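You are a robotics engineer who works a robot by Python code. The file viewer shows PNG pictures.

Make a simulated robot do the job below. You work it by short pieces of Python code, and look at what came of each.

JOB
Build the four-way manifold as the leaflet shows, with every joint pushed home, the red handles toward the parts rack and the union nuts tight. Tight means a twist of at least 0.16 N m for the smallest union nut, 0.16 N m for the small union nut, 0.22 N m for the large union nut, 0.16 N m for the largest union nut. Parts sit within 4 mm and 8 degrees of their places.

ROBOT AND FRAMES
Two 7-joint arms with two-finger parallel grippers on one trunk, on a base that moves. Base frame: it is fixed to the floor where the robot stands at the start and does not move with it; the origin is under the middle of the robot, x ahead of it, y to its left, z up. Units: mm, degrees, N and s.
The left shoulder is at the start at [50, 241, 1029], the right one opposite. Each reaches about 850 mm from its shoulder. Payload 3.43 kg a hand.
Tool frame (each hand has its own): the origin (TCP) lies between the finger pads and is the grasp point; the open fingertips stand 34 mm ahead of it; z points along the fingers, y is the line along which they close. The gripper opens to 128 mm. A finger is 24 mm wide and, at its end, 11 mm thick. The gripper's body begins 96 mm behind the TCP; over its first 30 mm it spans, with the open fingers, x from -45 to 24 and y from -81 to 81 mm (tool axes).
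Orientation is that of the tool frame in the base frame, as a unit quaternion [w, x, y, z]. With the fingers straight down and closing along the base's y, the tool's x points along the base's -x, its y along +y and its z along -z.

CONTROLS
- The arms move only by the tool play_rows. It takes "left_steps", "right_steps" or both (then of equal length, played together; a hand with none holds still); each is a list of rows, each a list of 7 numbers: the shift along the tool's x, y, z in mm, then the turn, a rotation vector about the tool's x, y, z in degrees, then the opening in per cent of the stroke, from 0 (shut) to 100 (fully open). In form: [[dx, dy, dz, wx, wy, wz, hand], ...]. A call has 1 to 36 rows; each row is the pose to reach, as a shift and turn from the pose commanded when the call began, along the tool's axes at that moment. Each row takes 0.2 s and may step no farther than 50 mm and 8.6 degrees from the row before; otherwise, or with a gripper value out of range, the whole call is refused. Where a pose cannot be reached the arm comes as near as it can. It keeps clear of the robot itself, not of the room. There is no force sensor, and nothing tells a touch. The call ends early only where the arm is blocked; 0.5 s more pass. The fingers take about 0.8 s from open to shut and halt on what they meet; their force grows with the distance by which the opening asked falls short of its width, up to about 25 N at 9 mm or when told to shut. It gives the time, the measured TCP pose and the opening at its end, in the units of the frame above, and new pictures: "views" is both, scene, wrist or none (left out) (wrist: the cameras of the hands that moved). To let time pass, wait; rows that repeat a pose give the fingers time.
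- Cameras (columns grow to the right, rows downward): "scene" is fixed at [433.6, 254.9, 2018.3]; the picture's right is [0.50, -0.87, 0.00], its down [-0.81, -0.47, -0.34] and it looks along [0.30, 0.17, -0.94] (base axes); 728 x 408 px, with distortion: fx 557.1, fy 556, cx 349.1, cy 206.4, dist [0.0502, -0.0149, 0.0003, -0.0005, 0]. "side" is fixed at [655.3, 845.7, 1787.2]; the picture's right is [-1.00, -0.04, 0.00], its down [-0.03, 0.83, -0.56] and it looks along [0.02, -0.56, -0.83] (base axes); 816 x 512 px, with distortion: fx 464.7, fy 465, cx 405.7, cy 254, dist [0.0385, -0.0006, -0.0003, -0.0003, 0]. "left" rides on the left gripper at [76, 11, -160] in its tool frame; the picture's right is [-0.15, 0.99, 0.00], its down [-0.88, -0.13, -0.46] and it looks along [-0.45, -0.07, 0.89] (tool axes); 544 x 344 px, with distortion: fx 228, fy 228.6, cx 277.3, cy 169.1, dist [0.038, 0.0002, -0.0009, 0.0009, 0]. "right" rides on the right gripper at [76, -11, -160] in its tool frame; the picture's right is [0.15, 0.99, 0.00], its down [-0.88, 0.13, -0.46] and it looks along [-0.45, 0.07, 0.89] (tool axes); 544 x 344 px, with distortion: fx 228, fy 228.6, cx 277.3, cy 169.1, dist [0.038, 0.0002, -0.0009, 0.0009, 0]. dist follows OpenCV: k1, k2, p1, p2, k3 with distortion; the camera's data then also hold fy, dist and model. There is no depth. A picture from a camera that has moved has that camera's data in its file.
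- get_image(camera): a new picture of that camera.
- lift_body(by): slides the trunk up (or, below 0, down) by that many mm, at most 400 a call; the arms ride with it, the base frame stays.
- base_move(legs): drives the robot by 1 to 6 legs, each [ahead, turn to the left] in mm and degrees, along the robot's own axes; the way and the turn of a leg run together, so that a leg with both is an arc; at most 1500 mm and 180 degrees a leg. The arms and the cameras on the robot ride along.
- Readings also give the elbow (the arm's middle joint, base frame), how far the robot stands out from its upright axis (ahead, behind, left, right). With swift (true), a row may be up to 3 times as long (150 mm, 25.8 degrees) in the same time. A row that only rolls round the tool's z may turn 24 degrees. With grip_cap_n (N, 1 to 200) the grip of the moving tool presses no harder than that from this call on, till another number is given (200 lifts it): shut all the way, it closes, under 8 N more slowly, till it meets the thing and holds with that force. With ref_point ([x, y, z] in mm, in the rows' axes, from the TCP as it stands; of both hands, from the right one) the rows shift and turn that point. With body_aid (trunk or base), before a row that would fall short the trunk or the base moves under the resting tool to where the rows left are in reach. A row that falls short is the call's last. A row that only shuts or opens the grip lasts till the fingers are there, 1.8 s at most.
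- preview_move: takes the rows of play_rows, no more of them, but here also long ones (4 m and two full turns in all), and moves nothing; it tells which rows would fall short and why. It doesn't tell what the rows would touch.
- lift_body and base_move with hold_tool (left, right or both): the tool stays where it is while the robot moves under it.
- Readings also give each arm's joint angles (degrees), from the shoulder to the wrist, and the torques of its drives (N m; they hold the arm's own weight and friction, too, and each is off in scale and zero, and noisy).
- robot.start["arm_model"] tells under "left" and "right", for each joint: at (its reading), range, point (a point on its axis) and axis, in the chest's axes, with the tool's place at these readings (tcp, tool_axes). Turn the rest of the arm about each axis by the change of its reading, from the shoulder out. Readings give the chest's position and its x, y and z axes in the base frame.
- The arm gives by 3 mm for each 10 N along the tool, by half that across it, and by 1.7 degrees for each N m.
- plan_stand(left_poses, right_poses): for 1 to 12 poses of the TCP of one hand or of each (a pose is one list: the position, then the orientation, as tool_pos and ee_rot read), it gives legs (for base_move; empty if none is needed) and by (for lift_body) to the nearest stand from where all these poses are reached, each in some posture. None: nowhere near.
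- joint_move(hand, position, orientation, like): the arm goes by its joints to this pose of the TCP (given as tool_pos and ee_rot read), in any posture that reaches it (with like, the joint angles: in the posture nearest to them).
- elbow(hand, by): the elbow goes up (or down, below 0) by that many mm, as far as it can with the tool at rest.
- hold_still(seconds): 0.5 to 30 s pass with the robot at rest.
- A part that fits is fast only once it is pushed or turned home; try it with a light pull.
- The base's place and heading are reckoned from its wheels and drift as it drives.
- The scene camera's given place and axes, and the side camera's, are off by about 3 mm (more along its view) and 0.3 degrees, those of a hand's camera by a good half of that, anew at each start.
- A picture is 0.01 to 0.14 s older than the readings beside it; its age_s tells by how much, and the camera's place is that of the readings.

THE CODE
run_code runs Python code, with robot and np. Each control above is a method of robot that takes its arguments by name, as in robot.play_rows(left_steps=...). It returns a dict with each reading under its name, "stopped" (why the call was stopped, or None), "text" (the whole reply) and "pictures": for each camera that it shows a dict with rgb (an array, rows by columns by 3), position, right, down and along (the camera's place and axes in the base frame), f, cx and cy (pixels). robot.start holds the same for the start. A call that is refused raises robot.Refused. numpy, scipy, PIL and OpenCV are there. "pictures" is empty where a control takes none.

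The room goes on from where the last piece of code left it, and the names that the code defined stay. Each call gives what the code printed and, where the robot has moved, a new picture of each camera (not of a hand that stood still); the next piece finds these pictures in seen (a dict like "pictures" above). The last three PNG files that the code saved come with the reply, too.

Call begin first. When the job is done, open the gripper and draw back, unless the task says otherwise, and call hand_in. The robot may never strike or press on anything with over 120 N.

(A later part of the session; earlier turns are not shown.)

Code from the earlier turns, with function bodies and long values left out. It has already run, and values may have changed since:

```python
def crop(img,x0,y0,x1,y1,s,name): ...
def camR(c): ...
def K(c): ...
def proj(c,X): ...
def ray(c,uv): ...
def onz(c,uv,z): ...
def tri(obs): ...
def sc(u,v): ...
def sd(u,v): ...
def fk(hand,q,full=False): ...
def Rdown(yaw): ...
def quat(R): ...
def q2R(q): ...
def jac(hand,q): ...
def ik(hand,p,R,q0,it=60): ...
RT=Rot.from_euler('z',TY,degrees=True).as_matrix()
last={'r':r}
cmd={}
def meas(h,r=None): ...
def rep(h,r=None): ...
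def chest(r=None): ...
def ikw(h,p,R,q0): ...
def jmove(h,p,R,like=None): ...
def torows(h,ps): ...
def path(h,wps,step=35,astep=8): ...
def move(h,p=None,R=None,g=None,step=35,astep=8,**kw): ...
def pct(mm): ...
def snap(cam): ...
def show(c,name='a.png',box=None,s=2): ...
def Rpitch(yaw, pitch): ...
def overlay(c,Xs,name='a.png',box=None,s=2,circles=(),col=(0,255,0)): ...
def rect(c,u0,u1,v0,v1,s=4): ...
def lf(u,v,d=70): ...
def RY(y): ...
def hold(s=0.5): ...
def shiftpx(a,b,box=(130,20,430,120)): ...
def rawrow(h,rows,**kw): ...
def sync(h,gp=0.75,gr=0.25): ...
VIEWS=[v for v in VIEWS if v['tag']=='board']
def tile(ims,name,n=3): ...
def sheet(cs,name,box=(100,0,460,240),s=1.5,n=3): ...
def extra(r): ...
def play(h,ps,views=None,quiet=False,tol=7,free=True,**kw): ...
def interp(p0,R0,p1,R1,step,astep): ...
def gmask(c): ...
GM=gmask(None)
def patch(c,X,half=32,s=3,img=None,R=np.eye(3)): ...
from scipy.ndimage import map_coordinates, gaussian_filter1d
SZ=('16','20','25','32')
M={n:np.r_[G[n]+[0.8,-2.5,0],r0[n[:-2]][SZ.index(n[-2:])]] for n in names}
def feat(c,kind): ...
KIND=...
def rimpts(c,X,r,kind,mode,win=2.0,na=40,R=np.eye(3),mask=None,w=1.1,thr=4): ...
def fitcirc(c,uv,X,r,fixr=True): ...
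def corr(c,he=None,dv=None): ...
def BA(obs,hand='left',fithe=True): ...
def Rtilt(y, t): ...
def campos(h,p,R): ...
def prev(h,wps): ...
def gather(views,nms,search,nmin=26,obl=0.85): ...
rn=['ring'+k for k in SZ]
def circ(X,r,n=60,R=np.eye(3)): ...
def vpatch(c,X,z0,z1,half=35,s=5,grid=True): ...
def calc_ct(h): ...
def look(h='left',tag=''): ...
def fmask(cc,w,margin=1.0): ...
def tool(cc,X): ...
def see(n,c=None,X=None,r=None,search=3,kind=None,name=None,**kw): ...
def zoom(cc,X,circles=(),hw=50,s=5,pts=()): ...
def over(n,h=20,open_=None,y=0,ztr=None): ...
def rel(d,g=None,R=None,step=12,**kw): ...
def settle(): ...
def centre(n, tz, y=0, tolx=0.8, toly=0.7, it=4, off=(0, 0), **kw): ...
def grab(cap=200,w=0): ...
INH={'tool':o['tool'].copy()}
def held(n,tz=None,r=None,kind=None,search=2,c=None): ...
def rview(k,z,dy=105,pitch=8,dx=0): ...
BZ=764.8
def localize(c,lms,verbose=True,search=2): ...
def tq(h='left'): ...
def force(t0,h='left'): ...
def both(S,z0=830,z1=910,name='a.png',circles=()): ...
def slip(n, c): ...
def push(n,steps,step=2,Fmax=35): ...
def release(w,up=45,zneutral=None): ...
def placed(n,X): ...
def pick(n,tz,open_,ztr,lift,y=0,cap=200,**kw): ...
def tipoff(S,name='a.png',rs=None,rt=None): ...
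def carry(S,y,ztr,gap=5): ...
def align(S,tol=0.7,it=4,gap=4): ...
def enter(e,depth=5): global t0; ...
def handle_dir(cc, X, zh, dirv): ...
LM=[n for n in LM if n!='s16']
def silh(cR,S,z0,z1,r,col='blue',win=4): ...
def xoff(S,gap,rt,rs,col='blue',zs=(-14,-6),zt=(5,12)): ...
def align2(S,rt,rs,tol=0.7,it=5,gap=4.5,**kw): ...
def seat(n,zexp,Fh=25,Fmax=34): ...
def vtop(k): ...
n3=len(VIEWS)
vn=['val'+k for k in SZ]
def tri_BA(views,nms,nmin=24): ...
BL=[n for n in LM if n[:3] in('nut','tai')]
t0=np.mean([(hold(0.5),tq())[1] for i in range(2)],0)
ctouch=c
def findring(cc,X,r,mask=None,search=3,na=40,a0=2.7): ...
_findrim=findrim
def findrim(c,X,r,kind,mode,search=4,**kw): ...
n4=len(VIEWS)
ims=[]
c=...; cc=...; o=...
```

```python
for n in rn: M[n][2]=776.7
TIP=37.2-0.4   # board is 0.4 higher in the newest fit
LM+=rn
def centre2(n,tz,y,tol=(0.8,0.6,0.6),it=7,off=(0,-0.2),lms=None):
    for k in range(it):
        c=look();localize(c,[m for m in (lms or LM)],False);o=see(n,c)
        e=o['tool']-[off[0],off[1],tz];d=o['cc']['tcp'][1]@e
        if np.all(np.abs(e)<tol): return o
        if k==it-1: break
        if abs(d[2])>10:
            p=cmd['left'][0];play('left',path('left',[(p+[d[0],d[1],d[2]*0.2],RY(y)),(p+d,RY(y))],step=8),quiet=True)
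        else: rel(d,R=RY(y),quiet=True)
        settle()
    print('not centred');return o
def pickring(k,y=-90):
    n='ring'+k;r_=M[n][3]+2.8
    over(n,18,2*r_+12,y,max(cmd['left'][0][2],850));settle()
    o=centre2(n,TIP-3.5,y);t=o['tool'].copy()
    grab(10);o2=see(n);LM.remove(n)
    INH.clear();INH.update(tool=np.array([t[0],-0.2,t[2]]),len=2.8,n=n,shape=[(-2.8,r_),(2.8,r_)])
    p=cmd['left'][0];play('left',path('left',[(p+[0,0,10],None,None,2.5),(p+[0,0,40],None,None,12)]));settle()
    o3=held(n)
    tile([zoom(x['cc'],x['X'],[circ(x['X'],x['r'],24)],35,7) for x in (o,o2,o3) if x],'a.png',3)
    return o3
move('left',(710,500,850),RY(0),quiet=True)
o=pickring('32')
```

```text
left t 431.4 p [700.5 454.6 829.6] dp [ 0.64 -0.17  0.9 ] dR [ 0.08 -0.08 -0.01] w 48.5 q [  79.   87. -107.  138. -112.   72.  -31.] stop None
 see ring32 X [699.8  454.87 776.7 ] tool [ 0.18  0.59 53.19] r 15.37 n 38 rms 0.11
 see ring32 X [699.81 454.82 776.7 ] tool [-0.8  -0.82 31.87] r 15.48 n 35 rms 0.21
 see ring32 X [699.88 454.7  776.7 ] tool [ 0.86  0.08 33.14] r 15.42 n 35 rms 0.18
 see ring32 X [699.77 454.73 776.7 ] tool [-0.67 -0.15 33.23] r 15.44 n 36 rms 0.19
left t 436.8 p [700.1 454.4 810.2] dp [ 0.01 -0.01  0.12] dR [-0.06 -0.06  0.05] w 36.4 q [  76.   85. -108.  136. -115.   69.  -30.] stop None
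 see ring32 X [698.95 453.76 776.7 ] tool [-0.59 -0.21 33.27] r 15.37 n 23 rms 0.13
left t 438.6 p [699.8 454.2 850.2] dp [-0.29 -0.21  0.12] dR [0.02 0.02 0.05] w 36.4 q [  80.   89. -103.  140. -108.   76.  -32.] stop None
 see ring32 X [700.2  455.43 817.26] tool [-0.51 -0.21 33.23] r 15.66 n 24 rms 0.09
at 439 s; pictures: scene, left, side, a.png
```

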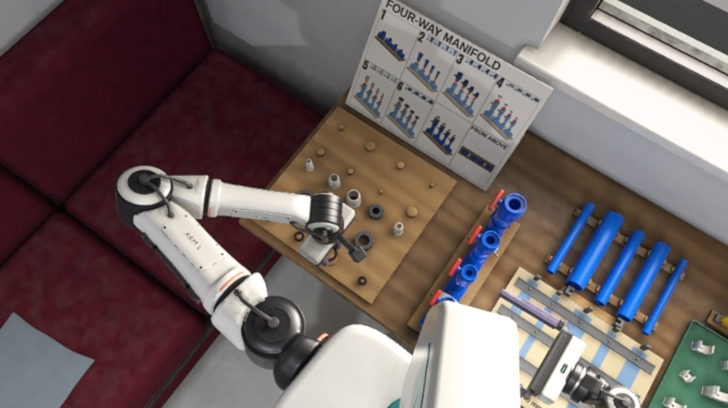

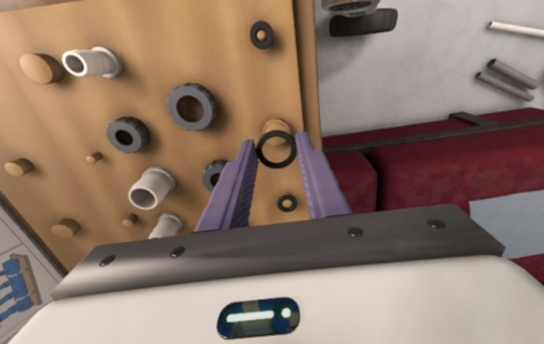

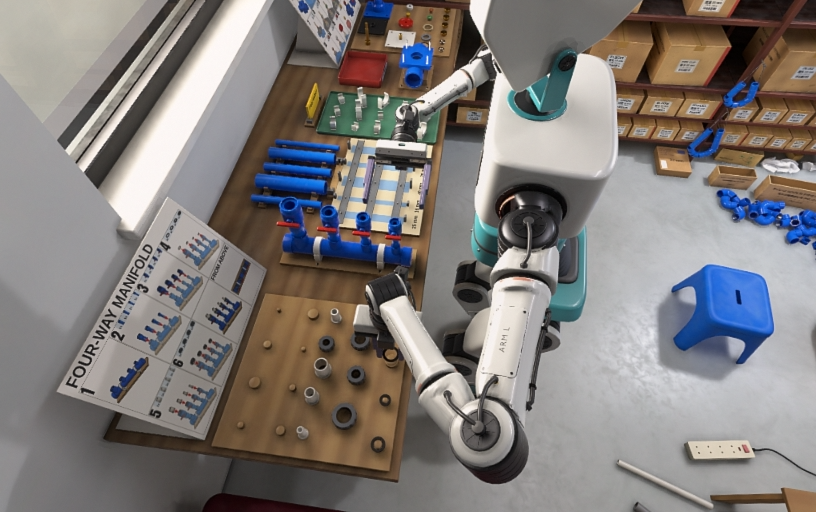

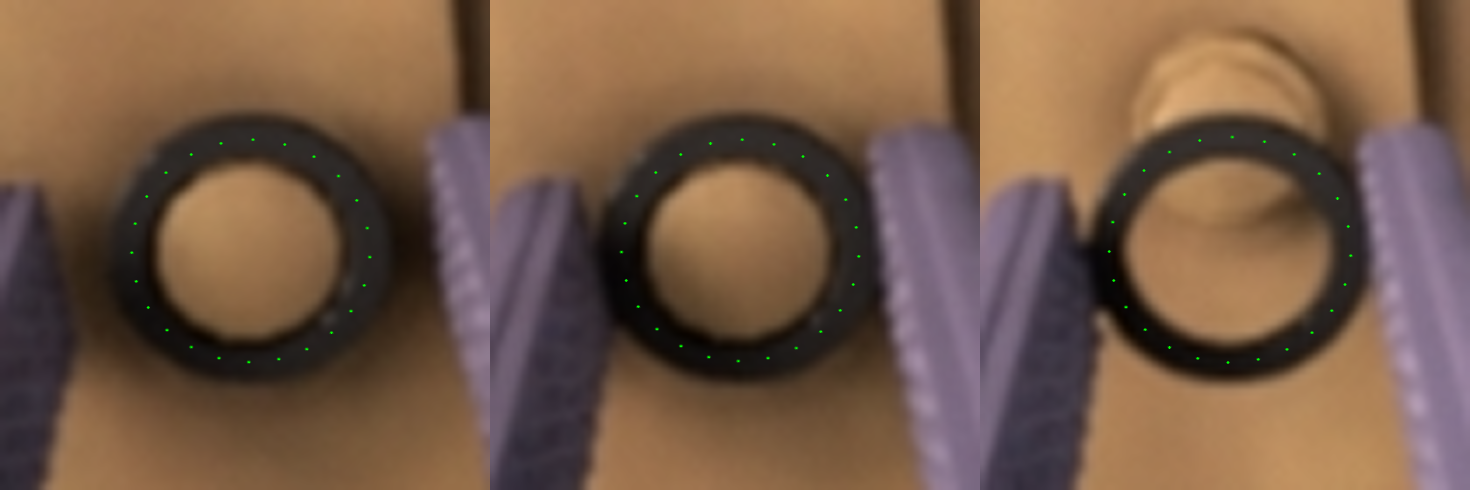

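```python
rview('32',932,dx=-10)
S=M['val32'][:3]
play('left',path('left',[((760,420,900),None)]),quiet=True)
carry(S,-90,1030,gap=6);o=held('ring32');e=tipoff(S,rs=20.4,rt=18.2)
```

```text
right t 441.0 p [926.9  57.4 929.5] dp [-1.17  2.18 -2.5 ] dR [0.14 0.03 0.27] w 128.2 q [ 55.  23. -59.  50. -40.  73. -96.] stop None
left t 446.0 p [ 948.6  155.8 1004.5] dp [ 0.26 -1.76  1.51] dR [0.   0.   0.07] w 36.4 q [ 97.  14. -89.  64. -85.  95. -35.] stop None
 see ring32 X [949.01 156.75 969.88] tool [-0.57  0.22 33.23] r 15.40 n 13 rms 0.15
 loc [-0.48  0.21 -0.28  0.09  0.14  0.13] [('tail20', 22), ('nut25', 20), ('val25', 38), ('val20', 35), ('val16', 18), ('ring16', 39)]
tip-socket [ 0.37 -1.1   5.84]
at 446 s; pictures: scene, right, left, side, a.png
```

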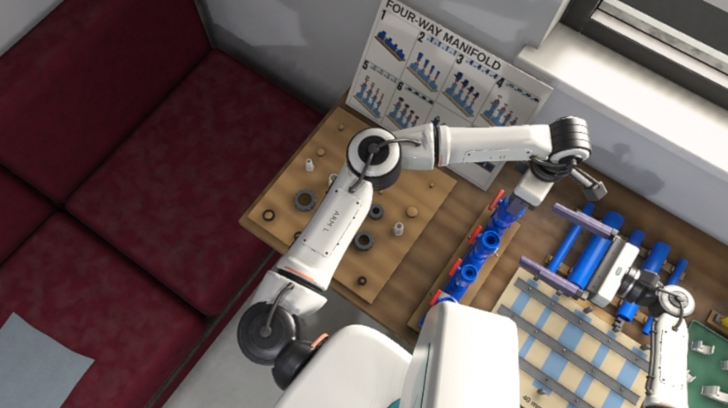

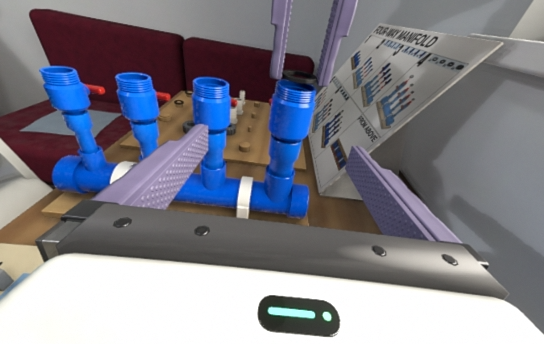

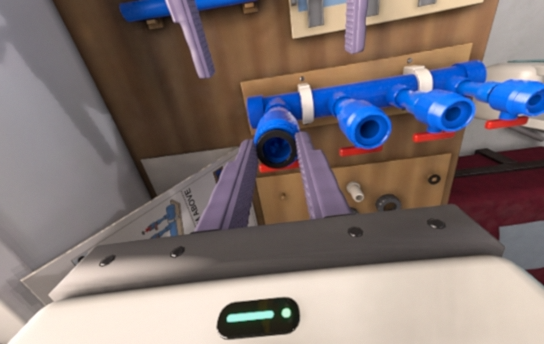

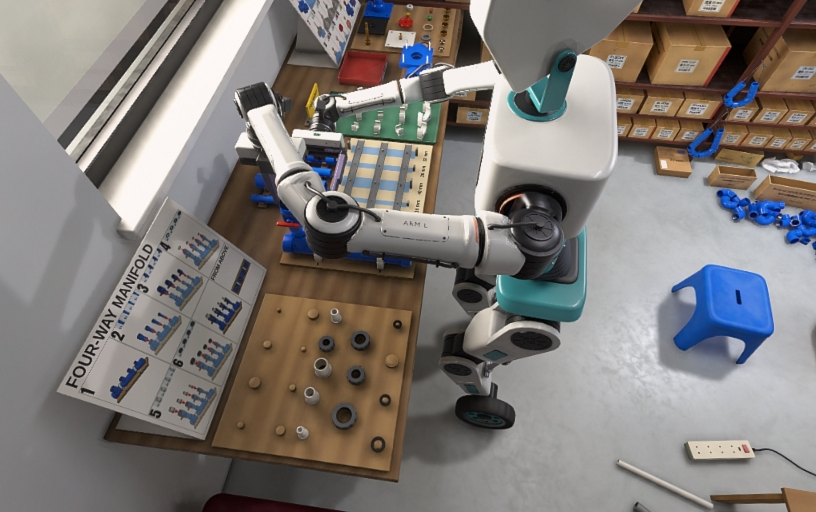

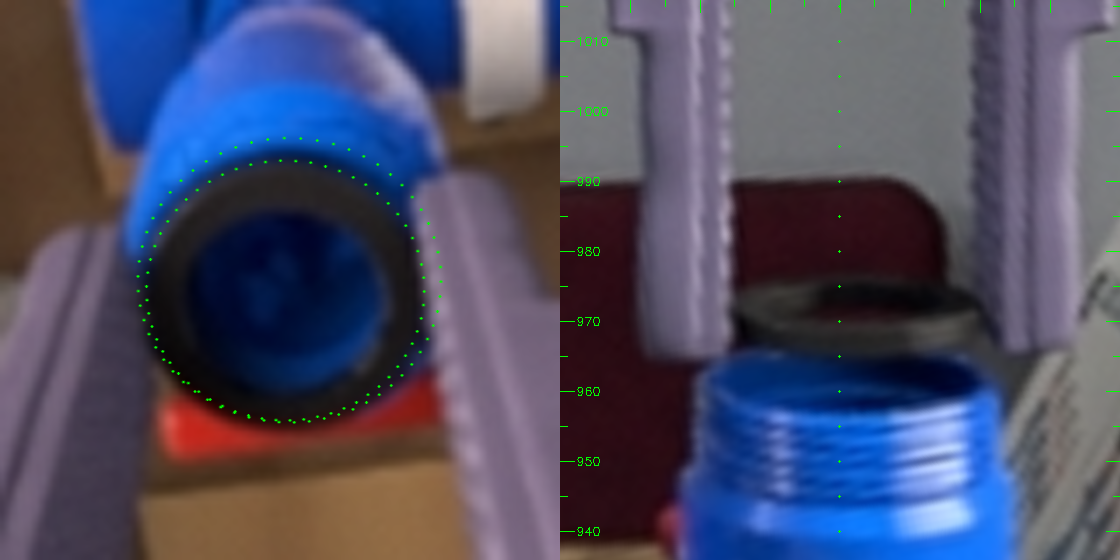

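```python
def fing_off(S,gap,rv,cR=None):
    cR=cR or look('right');w=last['r']['left_grip_width']
    im=vpatch(corr(cR),S,S[2]+gap+10,S[2]+gap+24,45,5,False).astype(float).mean(0);u=np.arange(im.shape[0])/5-45
    f=np.clip((im[:,2]-im[:,1]-8)/10,0,1)*np.clip((im[:,1]-35)/20,0,1)*(im[:,2]<im[:,0]+70)
    cs=[]
    for sg in(-1,1):
        m=np.abs(u-sg*(w/2+5.5))<11;cs.append(((f*m*u).sum()/(f*m).sum(),(f*m).sum()/5))
    b=silh(cR,S,S[2]-12,S[2]-6,rv,'blue',5)
    dx=(cs[0][0]+cs[1][0])/2-b[0];print(' fingers',np.round(cs,2).ravel(),'valve',np.round(b,2),'dx %.2f'%dx)
    return dx
def align3(S,rv,gap,tol=0.6,it=7,ztol=0.8):
    for k in range(it):
        e=tipoff(S,None);dx=fing_off(S,e[2],rv)
        if abs(dx-e[0])<2.2: e[0]=0.25*e[0]+0.75*dx
        print(' e',e);e=RT@e
        if (np.hypot(*e[:2])<tol and abs(e[2]-gap)<ztol) or k==it-1: break
        rel([-e[0],-e[1],gap-e[2]],quiet=True,step=3);settle()
    return e
e=align3(S,21.7,2.0);tipoff(S,rs=20.4,rt=18.2)
```

```text
loc [-0.5   0.23 -0.27  0.1   0.13  0.15] [('tail20', 22), ('nut25', 21), ('val25', 39), ('val20', 35), ('val16', 18), ('ring16', 40)]
tip-socket [ 0.36 -1.06  5.85]
 fingers [-21.96  13.15  26.61  14.79] valve [ 0.98 21.88  4.97] dx 1.34
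 e [ 1.1  -1.06  5.85]
 loc [-1.06  0.15 -0.3   0.06  0.15  0.1 ] [('tail20', 20), ('nut25', 18), ('val25', 39), ('val20', 35), ('ring16', 40)]
tip-socket [-0.4   0.18  2.67]
 fingers [-22.86  12.76  25.45  14.6 ] valve [ 1.25 21.59  4.29] dx 0.04
 e [-0.07  0.18  2.67]
 loc [-1.11  0.23 -0.36  0.08  0.13  0.12] [('tail20', 20), ('nut25', 19), ('val25', 39), ('val20', 38), ('ring16', 40)]
tip-socket [-0.45  0.27  2.6 ]
at 448 s; pictures: scene, left, side, a.png
```

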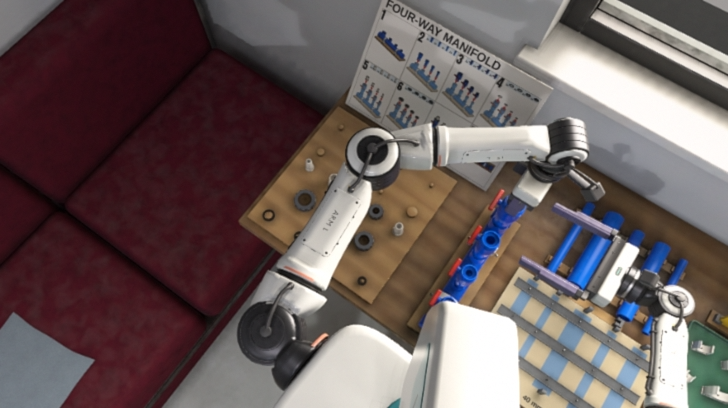

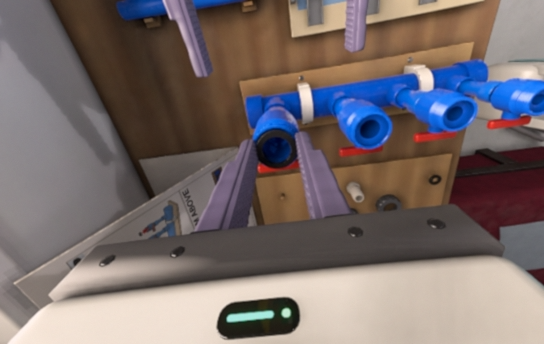

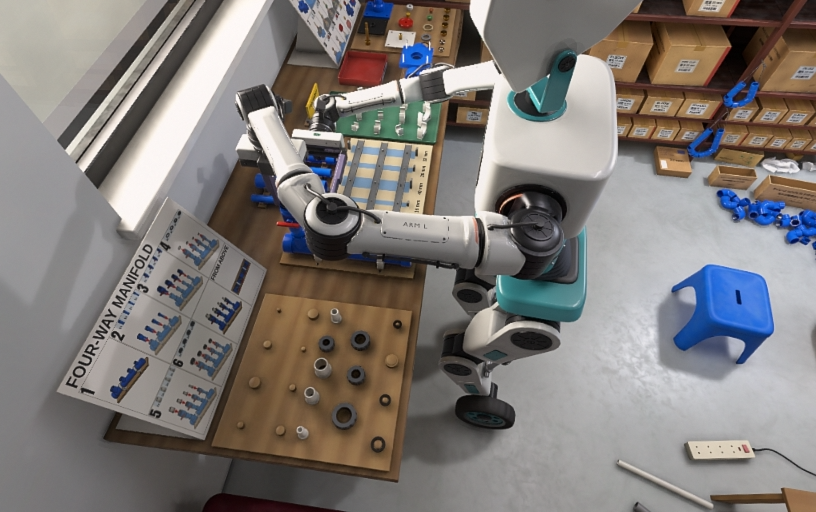

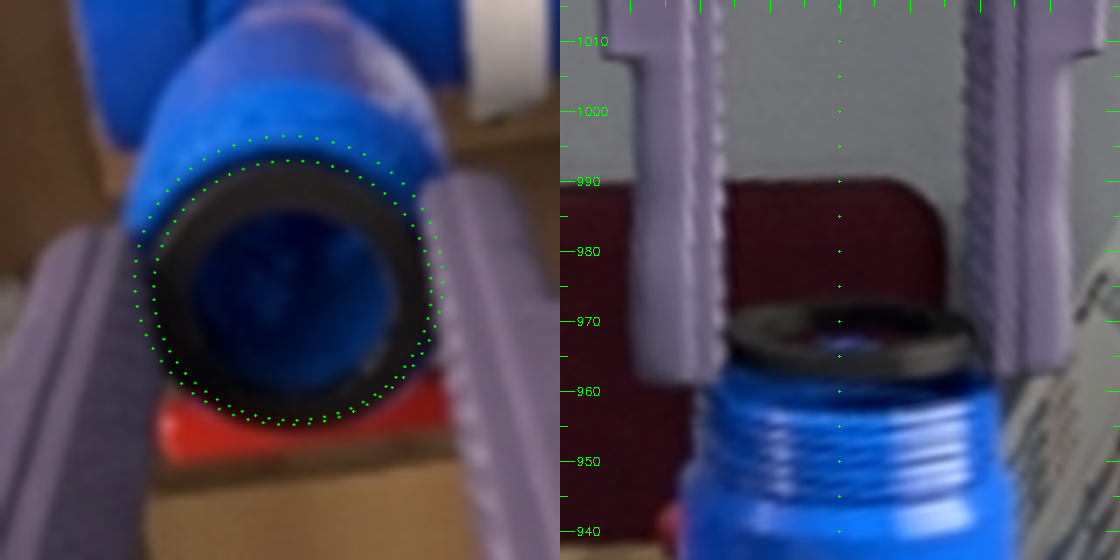

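```python
def dropring(k,rv):
    n='ring'+k;S=M['val'+k][:3]
    e=align3(S,rv,0.4,tol=0.8,ztol=0.7,it=5)
    w=last['r']['left_grip_width']
    play('left',[(cmd['left'][0],cmd['left'][1],pct(w+7))]*3,quiet=True);INH.clear();hold(0.5)
    c0=look();rel([0,0,22],step=8,g=pct(w+7));play('left',[(cmd['left'][0],cmd['left'][1],pct(w+30))],quiet=True);settle()
    return checkring(k,c0)
def checkring(k,c0=None):
    n='ring'+k;S=M['val'+k][:3]
    c=look();cc=localize(c,LM);cR=look('right')
    tile([zoom(corr(c0 or c),S,[],35,8),zoom(cc,S,[circ(S,M['val'+k][3],24)],35,8),vpatch(corr(cR),S,S[2]-35,S[2]+35-1/8,35-1/16,8)],'a.png',3)
    return c
c=dropring('32',21.7)
```

```text
loc [-1.11  0.17 -0.37  0.07  0.15  0.1 ] [('tail20', 19), ('nut25', 19), ('val25', 39), ('val20', 34), ('ring16', 40)]
tip-socket [-0.46  0.2   2.59]
 fingers [-22.87  12.88  25.36  14.62] valve [ 1.29 21.54  4.21] dx -0.05
 e [-0.15  0.2   2.59]
 loc [-0.59  1.03  0.18  0.1   0.16  0.15] [('tail20', 21), ('val25', 40), ('val20', 35), ('ring16', 40)]
tip-socket [-0.7   0.21  0.9 ]
 fingers [-22.96  13.32  25.36  15.21] valve [ 1.4  21.41  4.21] dx -0.20
 e [-0.33  0.21  0.9 ]
left t 451.1 p [ 944.8  156.  1019.6] dp [-3.77 -0.99 -1.21] dR [-0.   -0.14 -0.22] w 43.6 q [ 98.  14. -89.  64. -84.  97. -35.] stop None
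 loc [-0.57  0.17 -0.54  0.08  0.18  0.14] [('val32', 37), ('val25', 39), ('val20', 35), ('val16', 33), ('ring16', 40)]
at 452 s; pictures: scene, left, side, a.png
```

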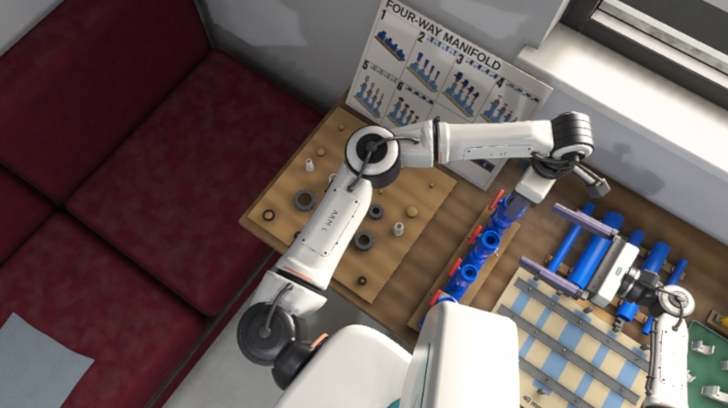

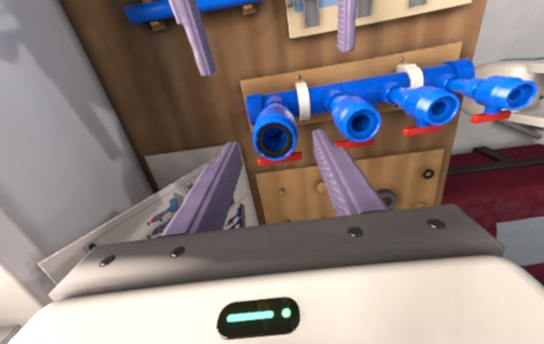

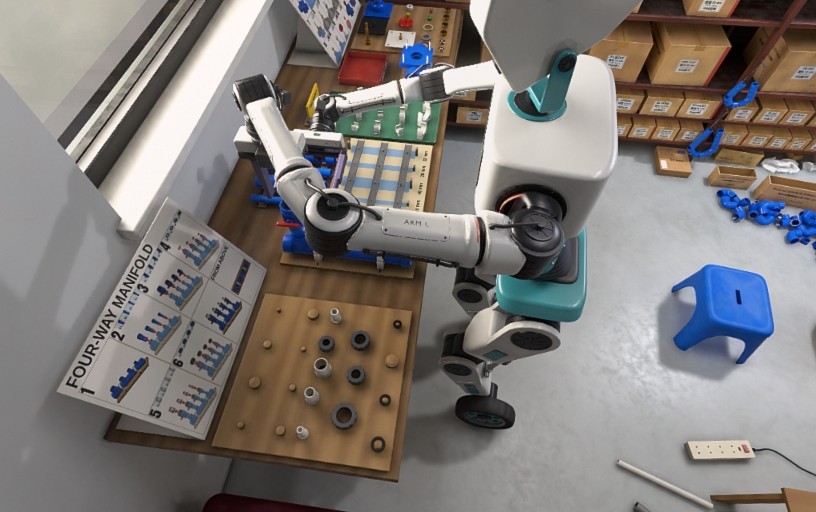

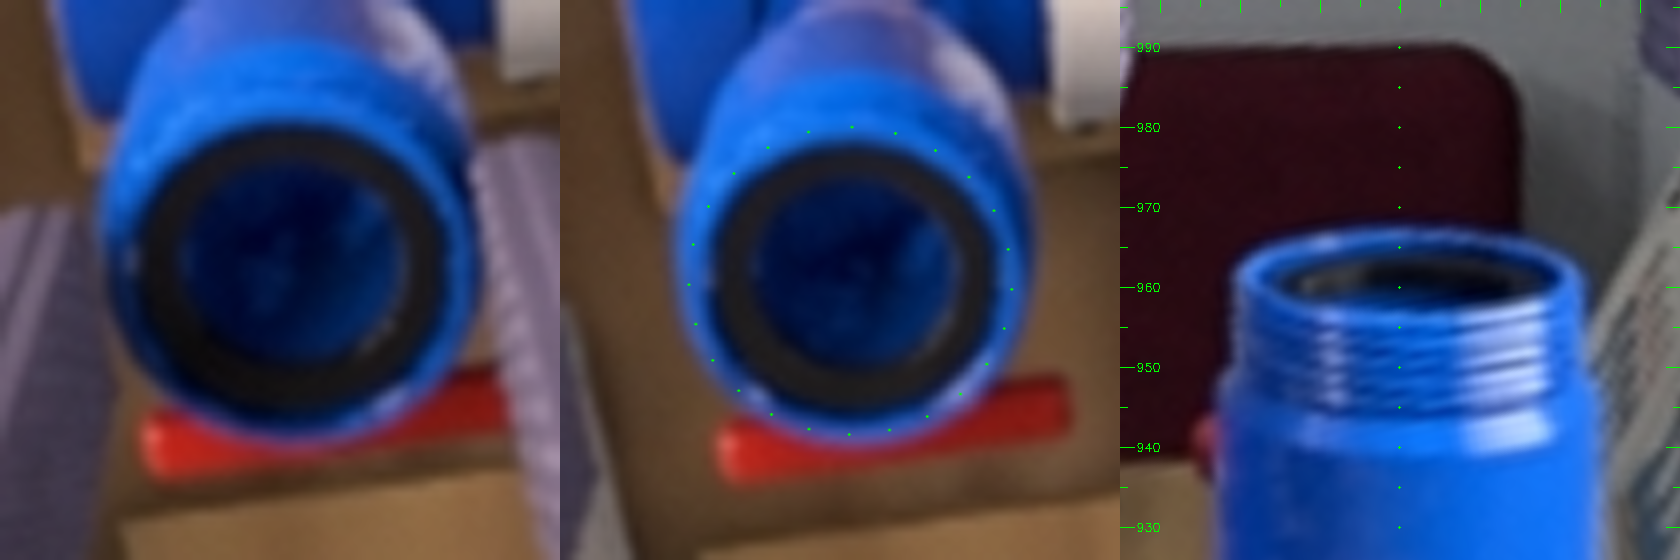

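```python
def toboard(z=1030):
    p=cmd['left'][0];play('left',path('left',[([p[0],p[1],max(z,p[2])],None),((790,400,z),None),((770,480,900),None)]),quiet=True)
def ring_to(k,zr,dx):
    global S
    toboard();o=pickring(k);assert o is not None and np.linalg.norm(o['tool']-INH['tool'])<1.2
    import shutil;shutil.copy('a.png','b.png')
    rview(k,zr,dx=dx);S=M['val'+k][:3]
    play('left',path('left',[((770,450,900),None)]),quiet=True)
    carry(S,-90,1030,gap=6);e=align3(S,M['val'+k][3]+1.3,3);tipoff(S,rs=M['val'+k][3],rt=M['ring'+k][3]+2.8)
ring_to('25',925,0)
```

```text
left t 458.2 p [717.2 630.4 831.4] dp [-0.7  -3.85  2.7 ] dR [ 0.    0.   -0.09] w 41.2 q [  81.  108. -104.  118.  -98.   68.  -74.] stop None
 see ring25 X [717.9 634.1 776.7] tool [-2.38 -0.14 54.44] r 11.68 n 40 rms 0.10
 see ring25 X [717.93 634.28 776.7 ] tool [ 1.05 -0.32 33.02] r 11.91 n 39 rms 0.20
 see ring25 X [717.87 634.17 776.7 ] tool [-0.24 -0.68 33.07] r 11.84 n 39 rms 0.18
left t 462.8 p [716.8 633.  809.9] dp [-0.26  0.06 -0.07] dR [ 0.   -0.   -0.07] w 29.4 q [  79.  106. -107.  116. -100.   64.  -74.] stop None
 see ring25 X [717.67 633.21 776.7 ] tool [-0.61 -0.59 33.08] r 11.82 n 22 rms 0.14
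left t 464.8 p [718.3 634.8 851.7] dp [1.24 1.86 1.73] dR [ 0.   -0.   -0.07] w 29.4 q [  82.  109. -101.  118.  -96.   72.  -76.] stop None
 see ring25 X [718.77 634.3  818.38] tool [-1.08  0.04 33.06] r 11.82 n 16 rms 0.24
right t 466.3 p [846.8  62.4 923.7] dp [-1.47 -0.77 -1.3 ] dR [-0.21  0.02 -0.07] w 128.2 q [ 46.  37. -59.  79. -39.  60. -92.] stop None
left t 471.5 p [858.5 170.2 992. ] dp [-0.17  3.1   0.01] dR [ 0.    0.   -0.09] w 29.4 q [ 94.  24. -87.  92. -86.  94. -17.] stop None
 loc [ 1.64 -0.06 -0.11 -0.02  0.14  0.09] [('val32', 39), ('val20', 38), ('val16', 33), ('ring16', 40)]
tip-socket [-0.14  4.96  6.84]
 fingers [-18.25  12.22  23.11  12.13] valve [ 2.   18.14  5.55] dx 0.44
 e [0.29 4.96 6.84]
 loc [-0.01  0.97  0.37  0.1   0.1   0.1 ] [('val32', 39), ('val20', 36), ('val16', 34), ('ring16', 40)]
tip-socket [-0.97 -1.31  3.14]
 fingers [-19.24  12.9   22.76  13.64] valve [ 2.4  17.74  3.89] dx -0.63
 e [-0.72 -1.31  3.14]
 loc [0.16 0.19 1.12 0.02 0.14 0.19] [('val32', 39), ('val20', 39), ('val16', 33), ('ring16', 40)]
tip-socket [-0.19 -0.6   3.12]
 fingers [-18.34  12.86  23.65  13.27] valve [ 2.38 17.72  4.11] dx 0.27
 e [ 0.16 -0.6   3.12]
 loc [ 0.35  0.61 -1.23 -0.    0.13  0.23] [('val32', 39), ('val20', 40), ('val16', 34), ('ring16', 40)]
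tip-socket [-0.67  0.26  3.2 ]
 fingers [-18.83  12.66  22.96  13.28] valve [ 2.33 17.82  4.13] dx -0.26
 e [-0.36  0.26  3.2 ]
 loc [ 0.34  0.62 -1.21 -0.01  0.14  0.22] [('val32', 39), ('val20', 40), ('val16', 35), ('ring16', 40)]
tip-socket [-0.68  0.26  3.22]
at 475 s; pictures: scene, right, left, side, b.png, a.png
```

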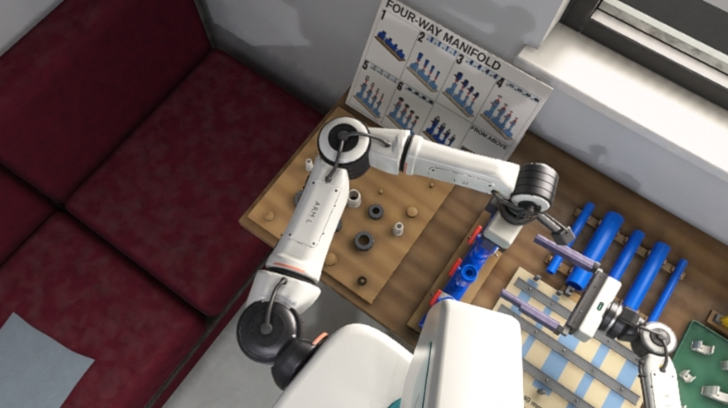

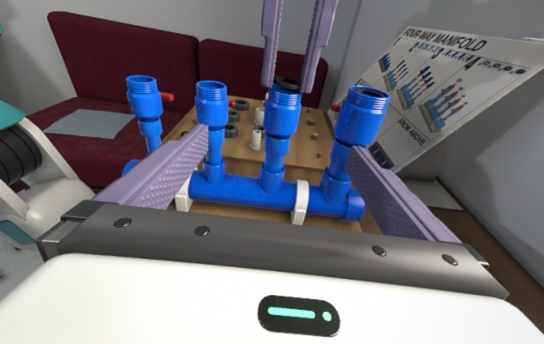

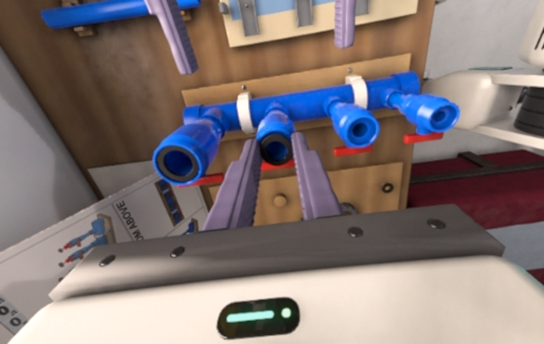

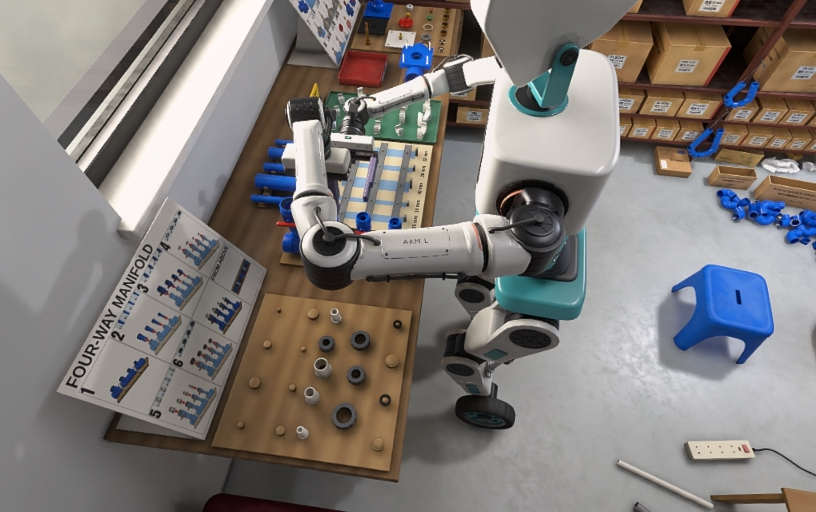

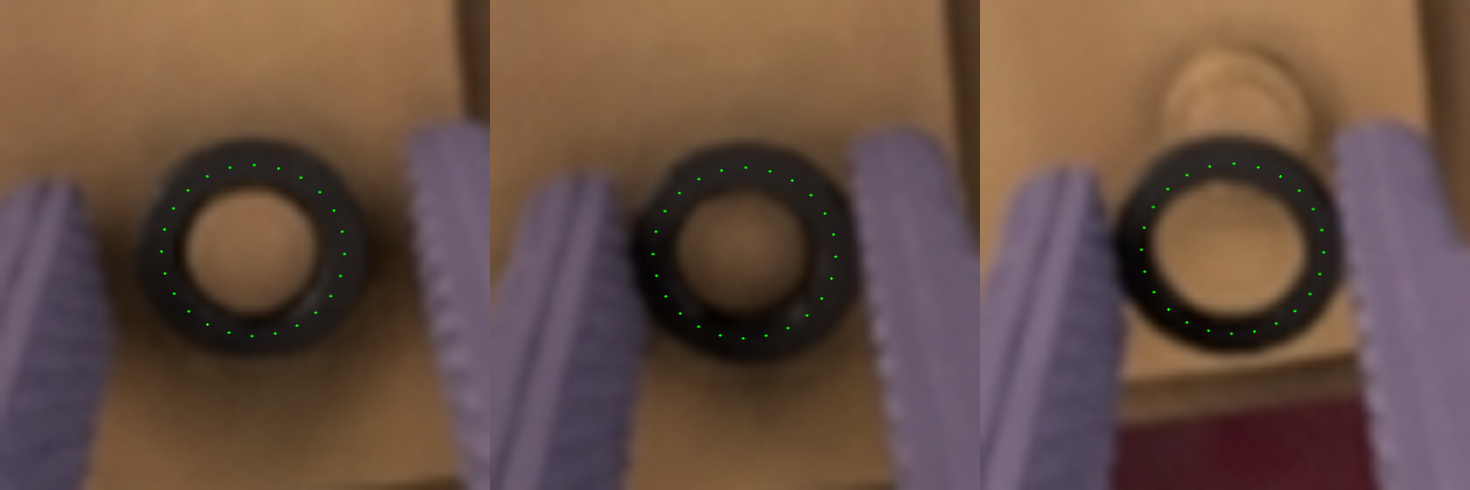

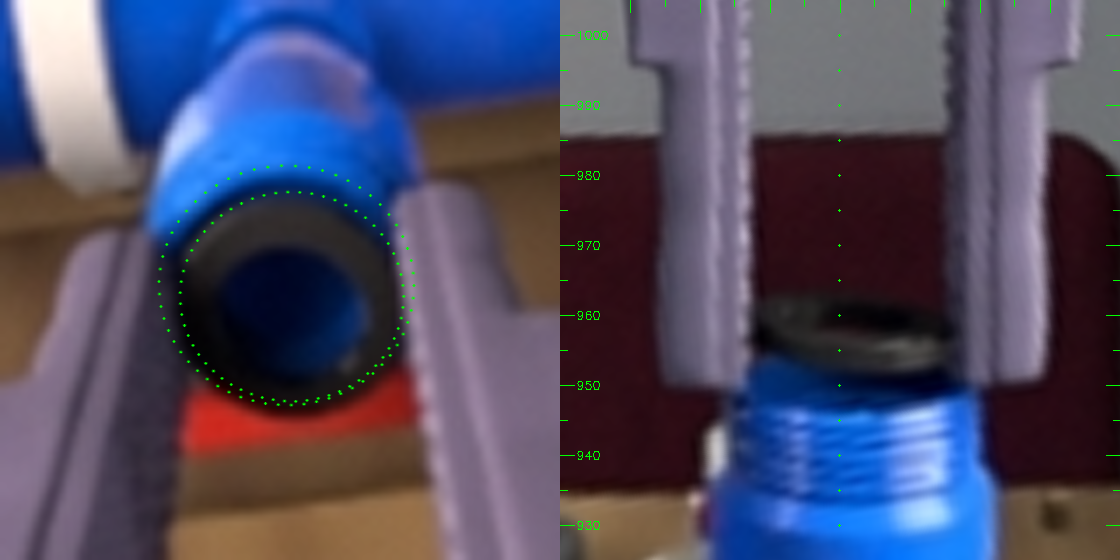

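```python
INH['tool'][0]=-0.7
c=dropring('25',18.1)
```

```text
loc [ 0.34  0.61 -1.22 -0.01  0.14  0.22] [('val32', 39), ('val20', 40), ('val16', 36), ('ring16', 40)]
tip-socket [-0.69  0.72  3.21]
 fingers [-18.81  12.46  23.05  12.86] valve [ 2.31 17.84  4.02] dx -0.18
 e [-0.31  0.72  3.21]
 loc [ 0.41 -0.03  0.26 -0.02  0.1   0.13] [('val32', 39), ('val20', 39), ('val16', 33), ('ring16', 40)]
tip-socket [-0.7  0.6  1. ]
 fingers [-18.9   12.57  23.16  12.62] valve [ 2.44 17.61  3.55] dx -0.30
 e [-0.4  0.6  1. ]
left t 479.0 p [ 859.5  167.6 1006.6] dp [ 2.13  1.82 -1.61] dR [-0.06  0.06  0.06] w 36.5 q [ 95.  24. -86.  91. -85.  96. -17.] stop None
 loc [ 1.4  -1.16 -0.33  0.04  0.06  0.15] [('tail20', 36), ('val32', 32), ('val25', 39), ('val20', 35), ('val16', 37), ('ring16', 33)]
at 480 s; pictures: scene, left, side, a.png
```

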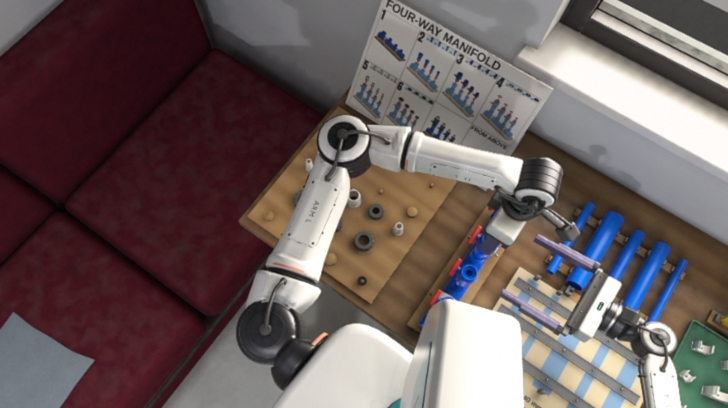

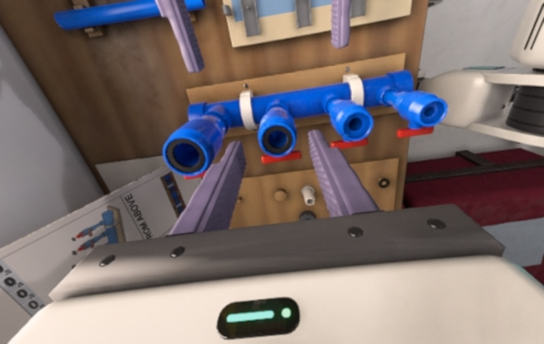

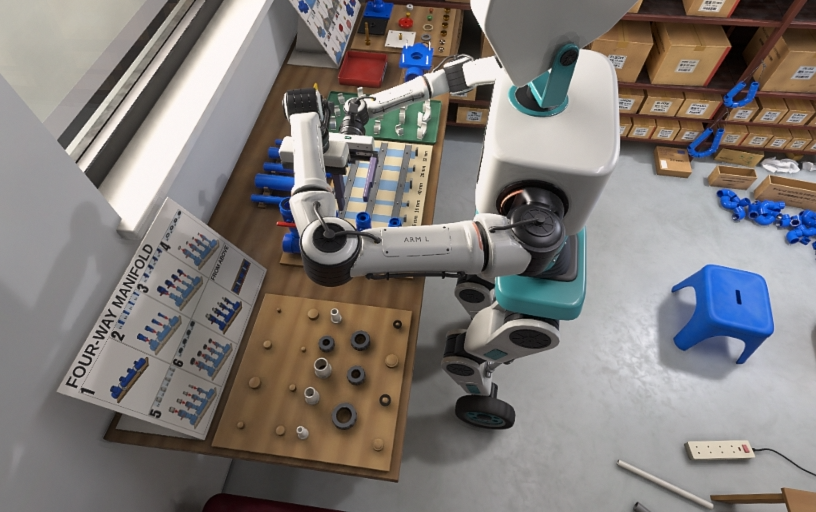

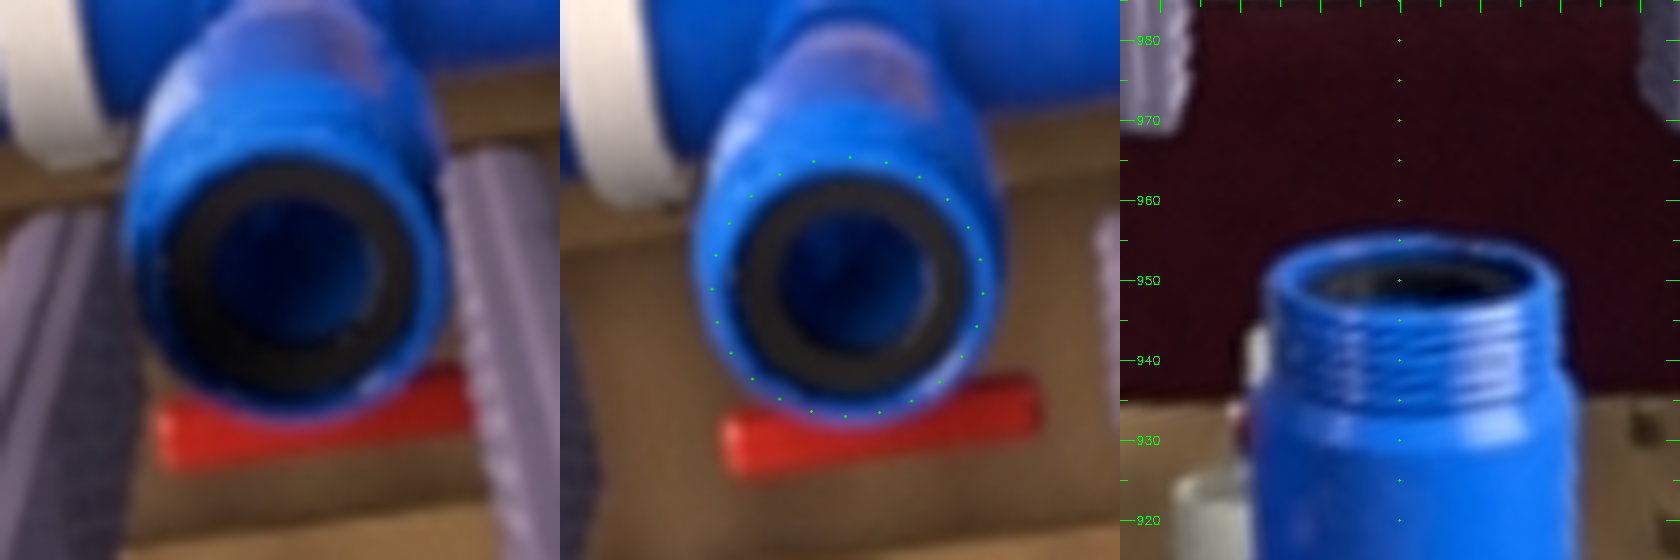

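```python
ring_to('20',920,0)
```

```text
left t 484.9 p [705.8 545.9 831.5] dp [-3.13  1.52  2.8 ] dR [-0.08 -0.08 -0.09] w 36.4 q [  74.  101. -101.  130. -105.   68.  -54.] stop None
 see ring20 X [708.99 544.35 776.7 ] tool [ 1.13 -2.27 55.5 ] r 9.16 n 40 rms 0.10
 see ring20 X [708.98 544.38 776.7 ] tool [-0.02 -1.39 32.24] r 9.37 n 39 rms 0.19
 see ring20 X [709.   544.44 776.7 ] tool [-0.32  0.07 33.49] r 9.36 n 38 rms 0.18
left t 489.6 p [709.3 544.  809.2] dp [ 0.08  0.11 -0.1 ] dR [-0.16  0.05  0.44] w 24.0 q [  72.   99. -104.  128. -108.   64.  -52.] stop None
 see ring20 X [708.8  544.27 776.7 ] tool [-0.57 -0.33 33.86] r 9.24 n 20 rms 0.16
left t 491.4 p [707.5 543.3 849.7] dp [-1.72 -0.59  0.4 ] dR [-0.17 -0.11  0.44] w 24.0 q [  74.  103.  -98.  131. -103.   71.  -54.] stop None
 see ring20 X [707.91 544.8  815.36] tool [-0.9  -0.25 33.48] r 9.24 n 10 rms 0.16
right t 493.0 p [767.7  72.1 920.5] dp [-1.3   1.15  0.5 ] dR [-0.21  0.02 -0.07] w 128.2 q [ 36.  47. -58.  98. -40.  51. -92.] stop None
left t 497.6 p [781.2 171.4 984.9] dp [ 2.31 -2.9  -0.2 ] dR [ 0.16 -0.01 -0.09] w 24.0 q [ 96.  26. -89. 109. -84.  92.  -3.] stop None
 loc [-0.65  0.28  0.01 -0.02  0.16  0.09] [('tail20', 24), ('val32', 38), ('val25', 39), ('val16', 34), ('ring16', 29)]
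tip-socket [ 1.55 -2.01  6.97]
 fingers [-13.    12.09  23.08  10.81] valve [ 2.24 15.85  6.13] dx 2.80
 e [ 2.49 -2.01  6.97]
 loc [-0.6   0.28  0.97  0.    0.03  0.09] [('tail20', 24), ('val25', 38), ('val16', 38), ('ring16', 27)]
tip-socket [-1.29  0.46  3.46]
 fingers [-15.87  12.16  20.8   12.82] valve [ 2.39 15.57  5.23] dx 0.08
 e [-0.26  0.46  3.46]
 loc [-0.62  0.28  0.98  0.01  0.02  0.09] [('tail20', 24), ('val25', 38), ('val16', 38), ('ring16', 27)]
tip-socket [-1.29  0.46  3.47]
at 499 s; pictures: scene, right, left, side, b.png, a.png
```

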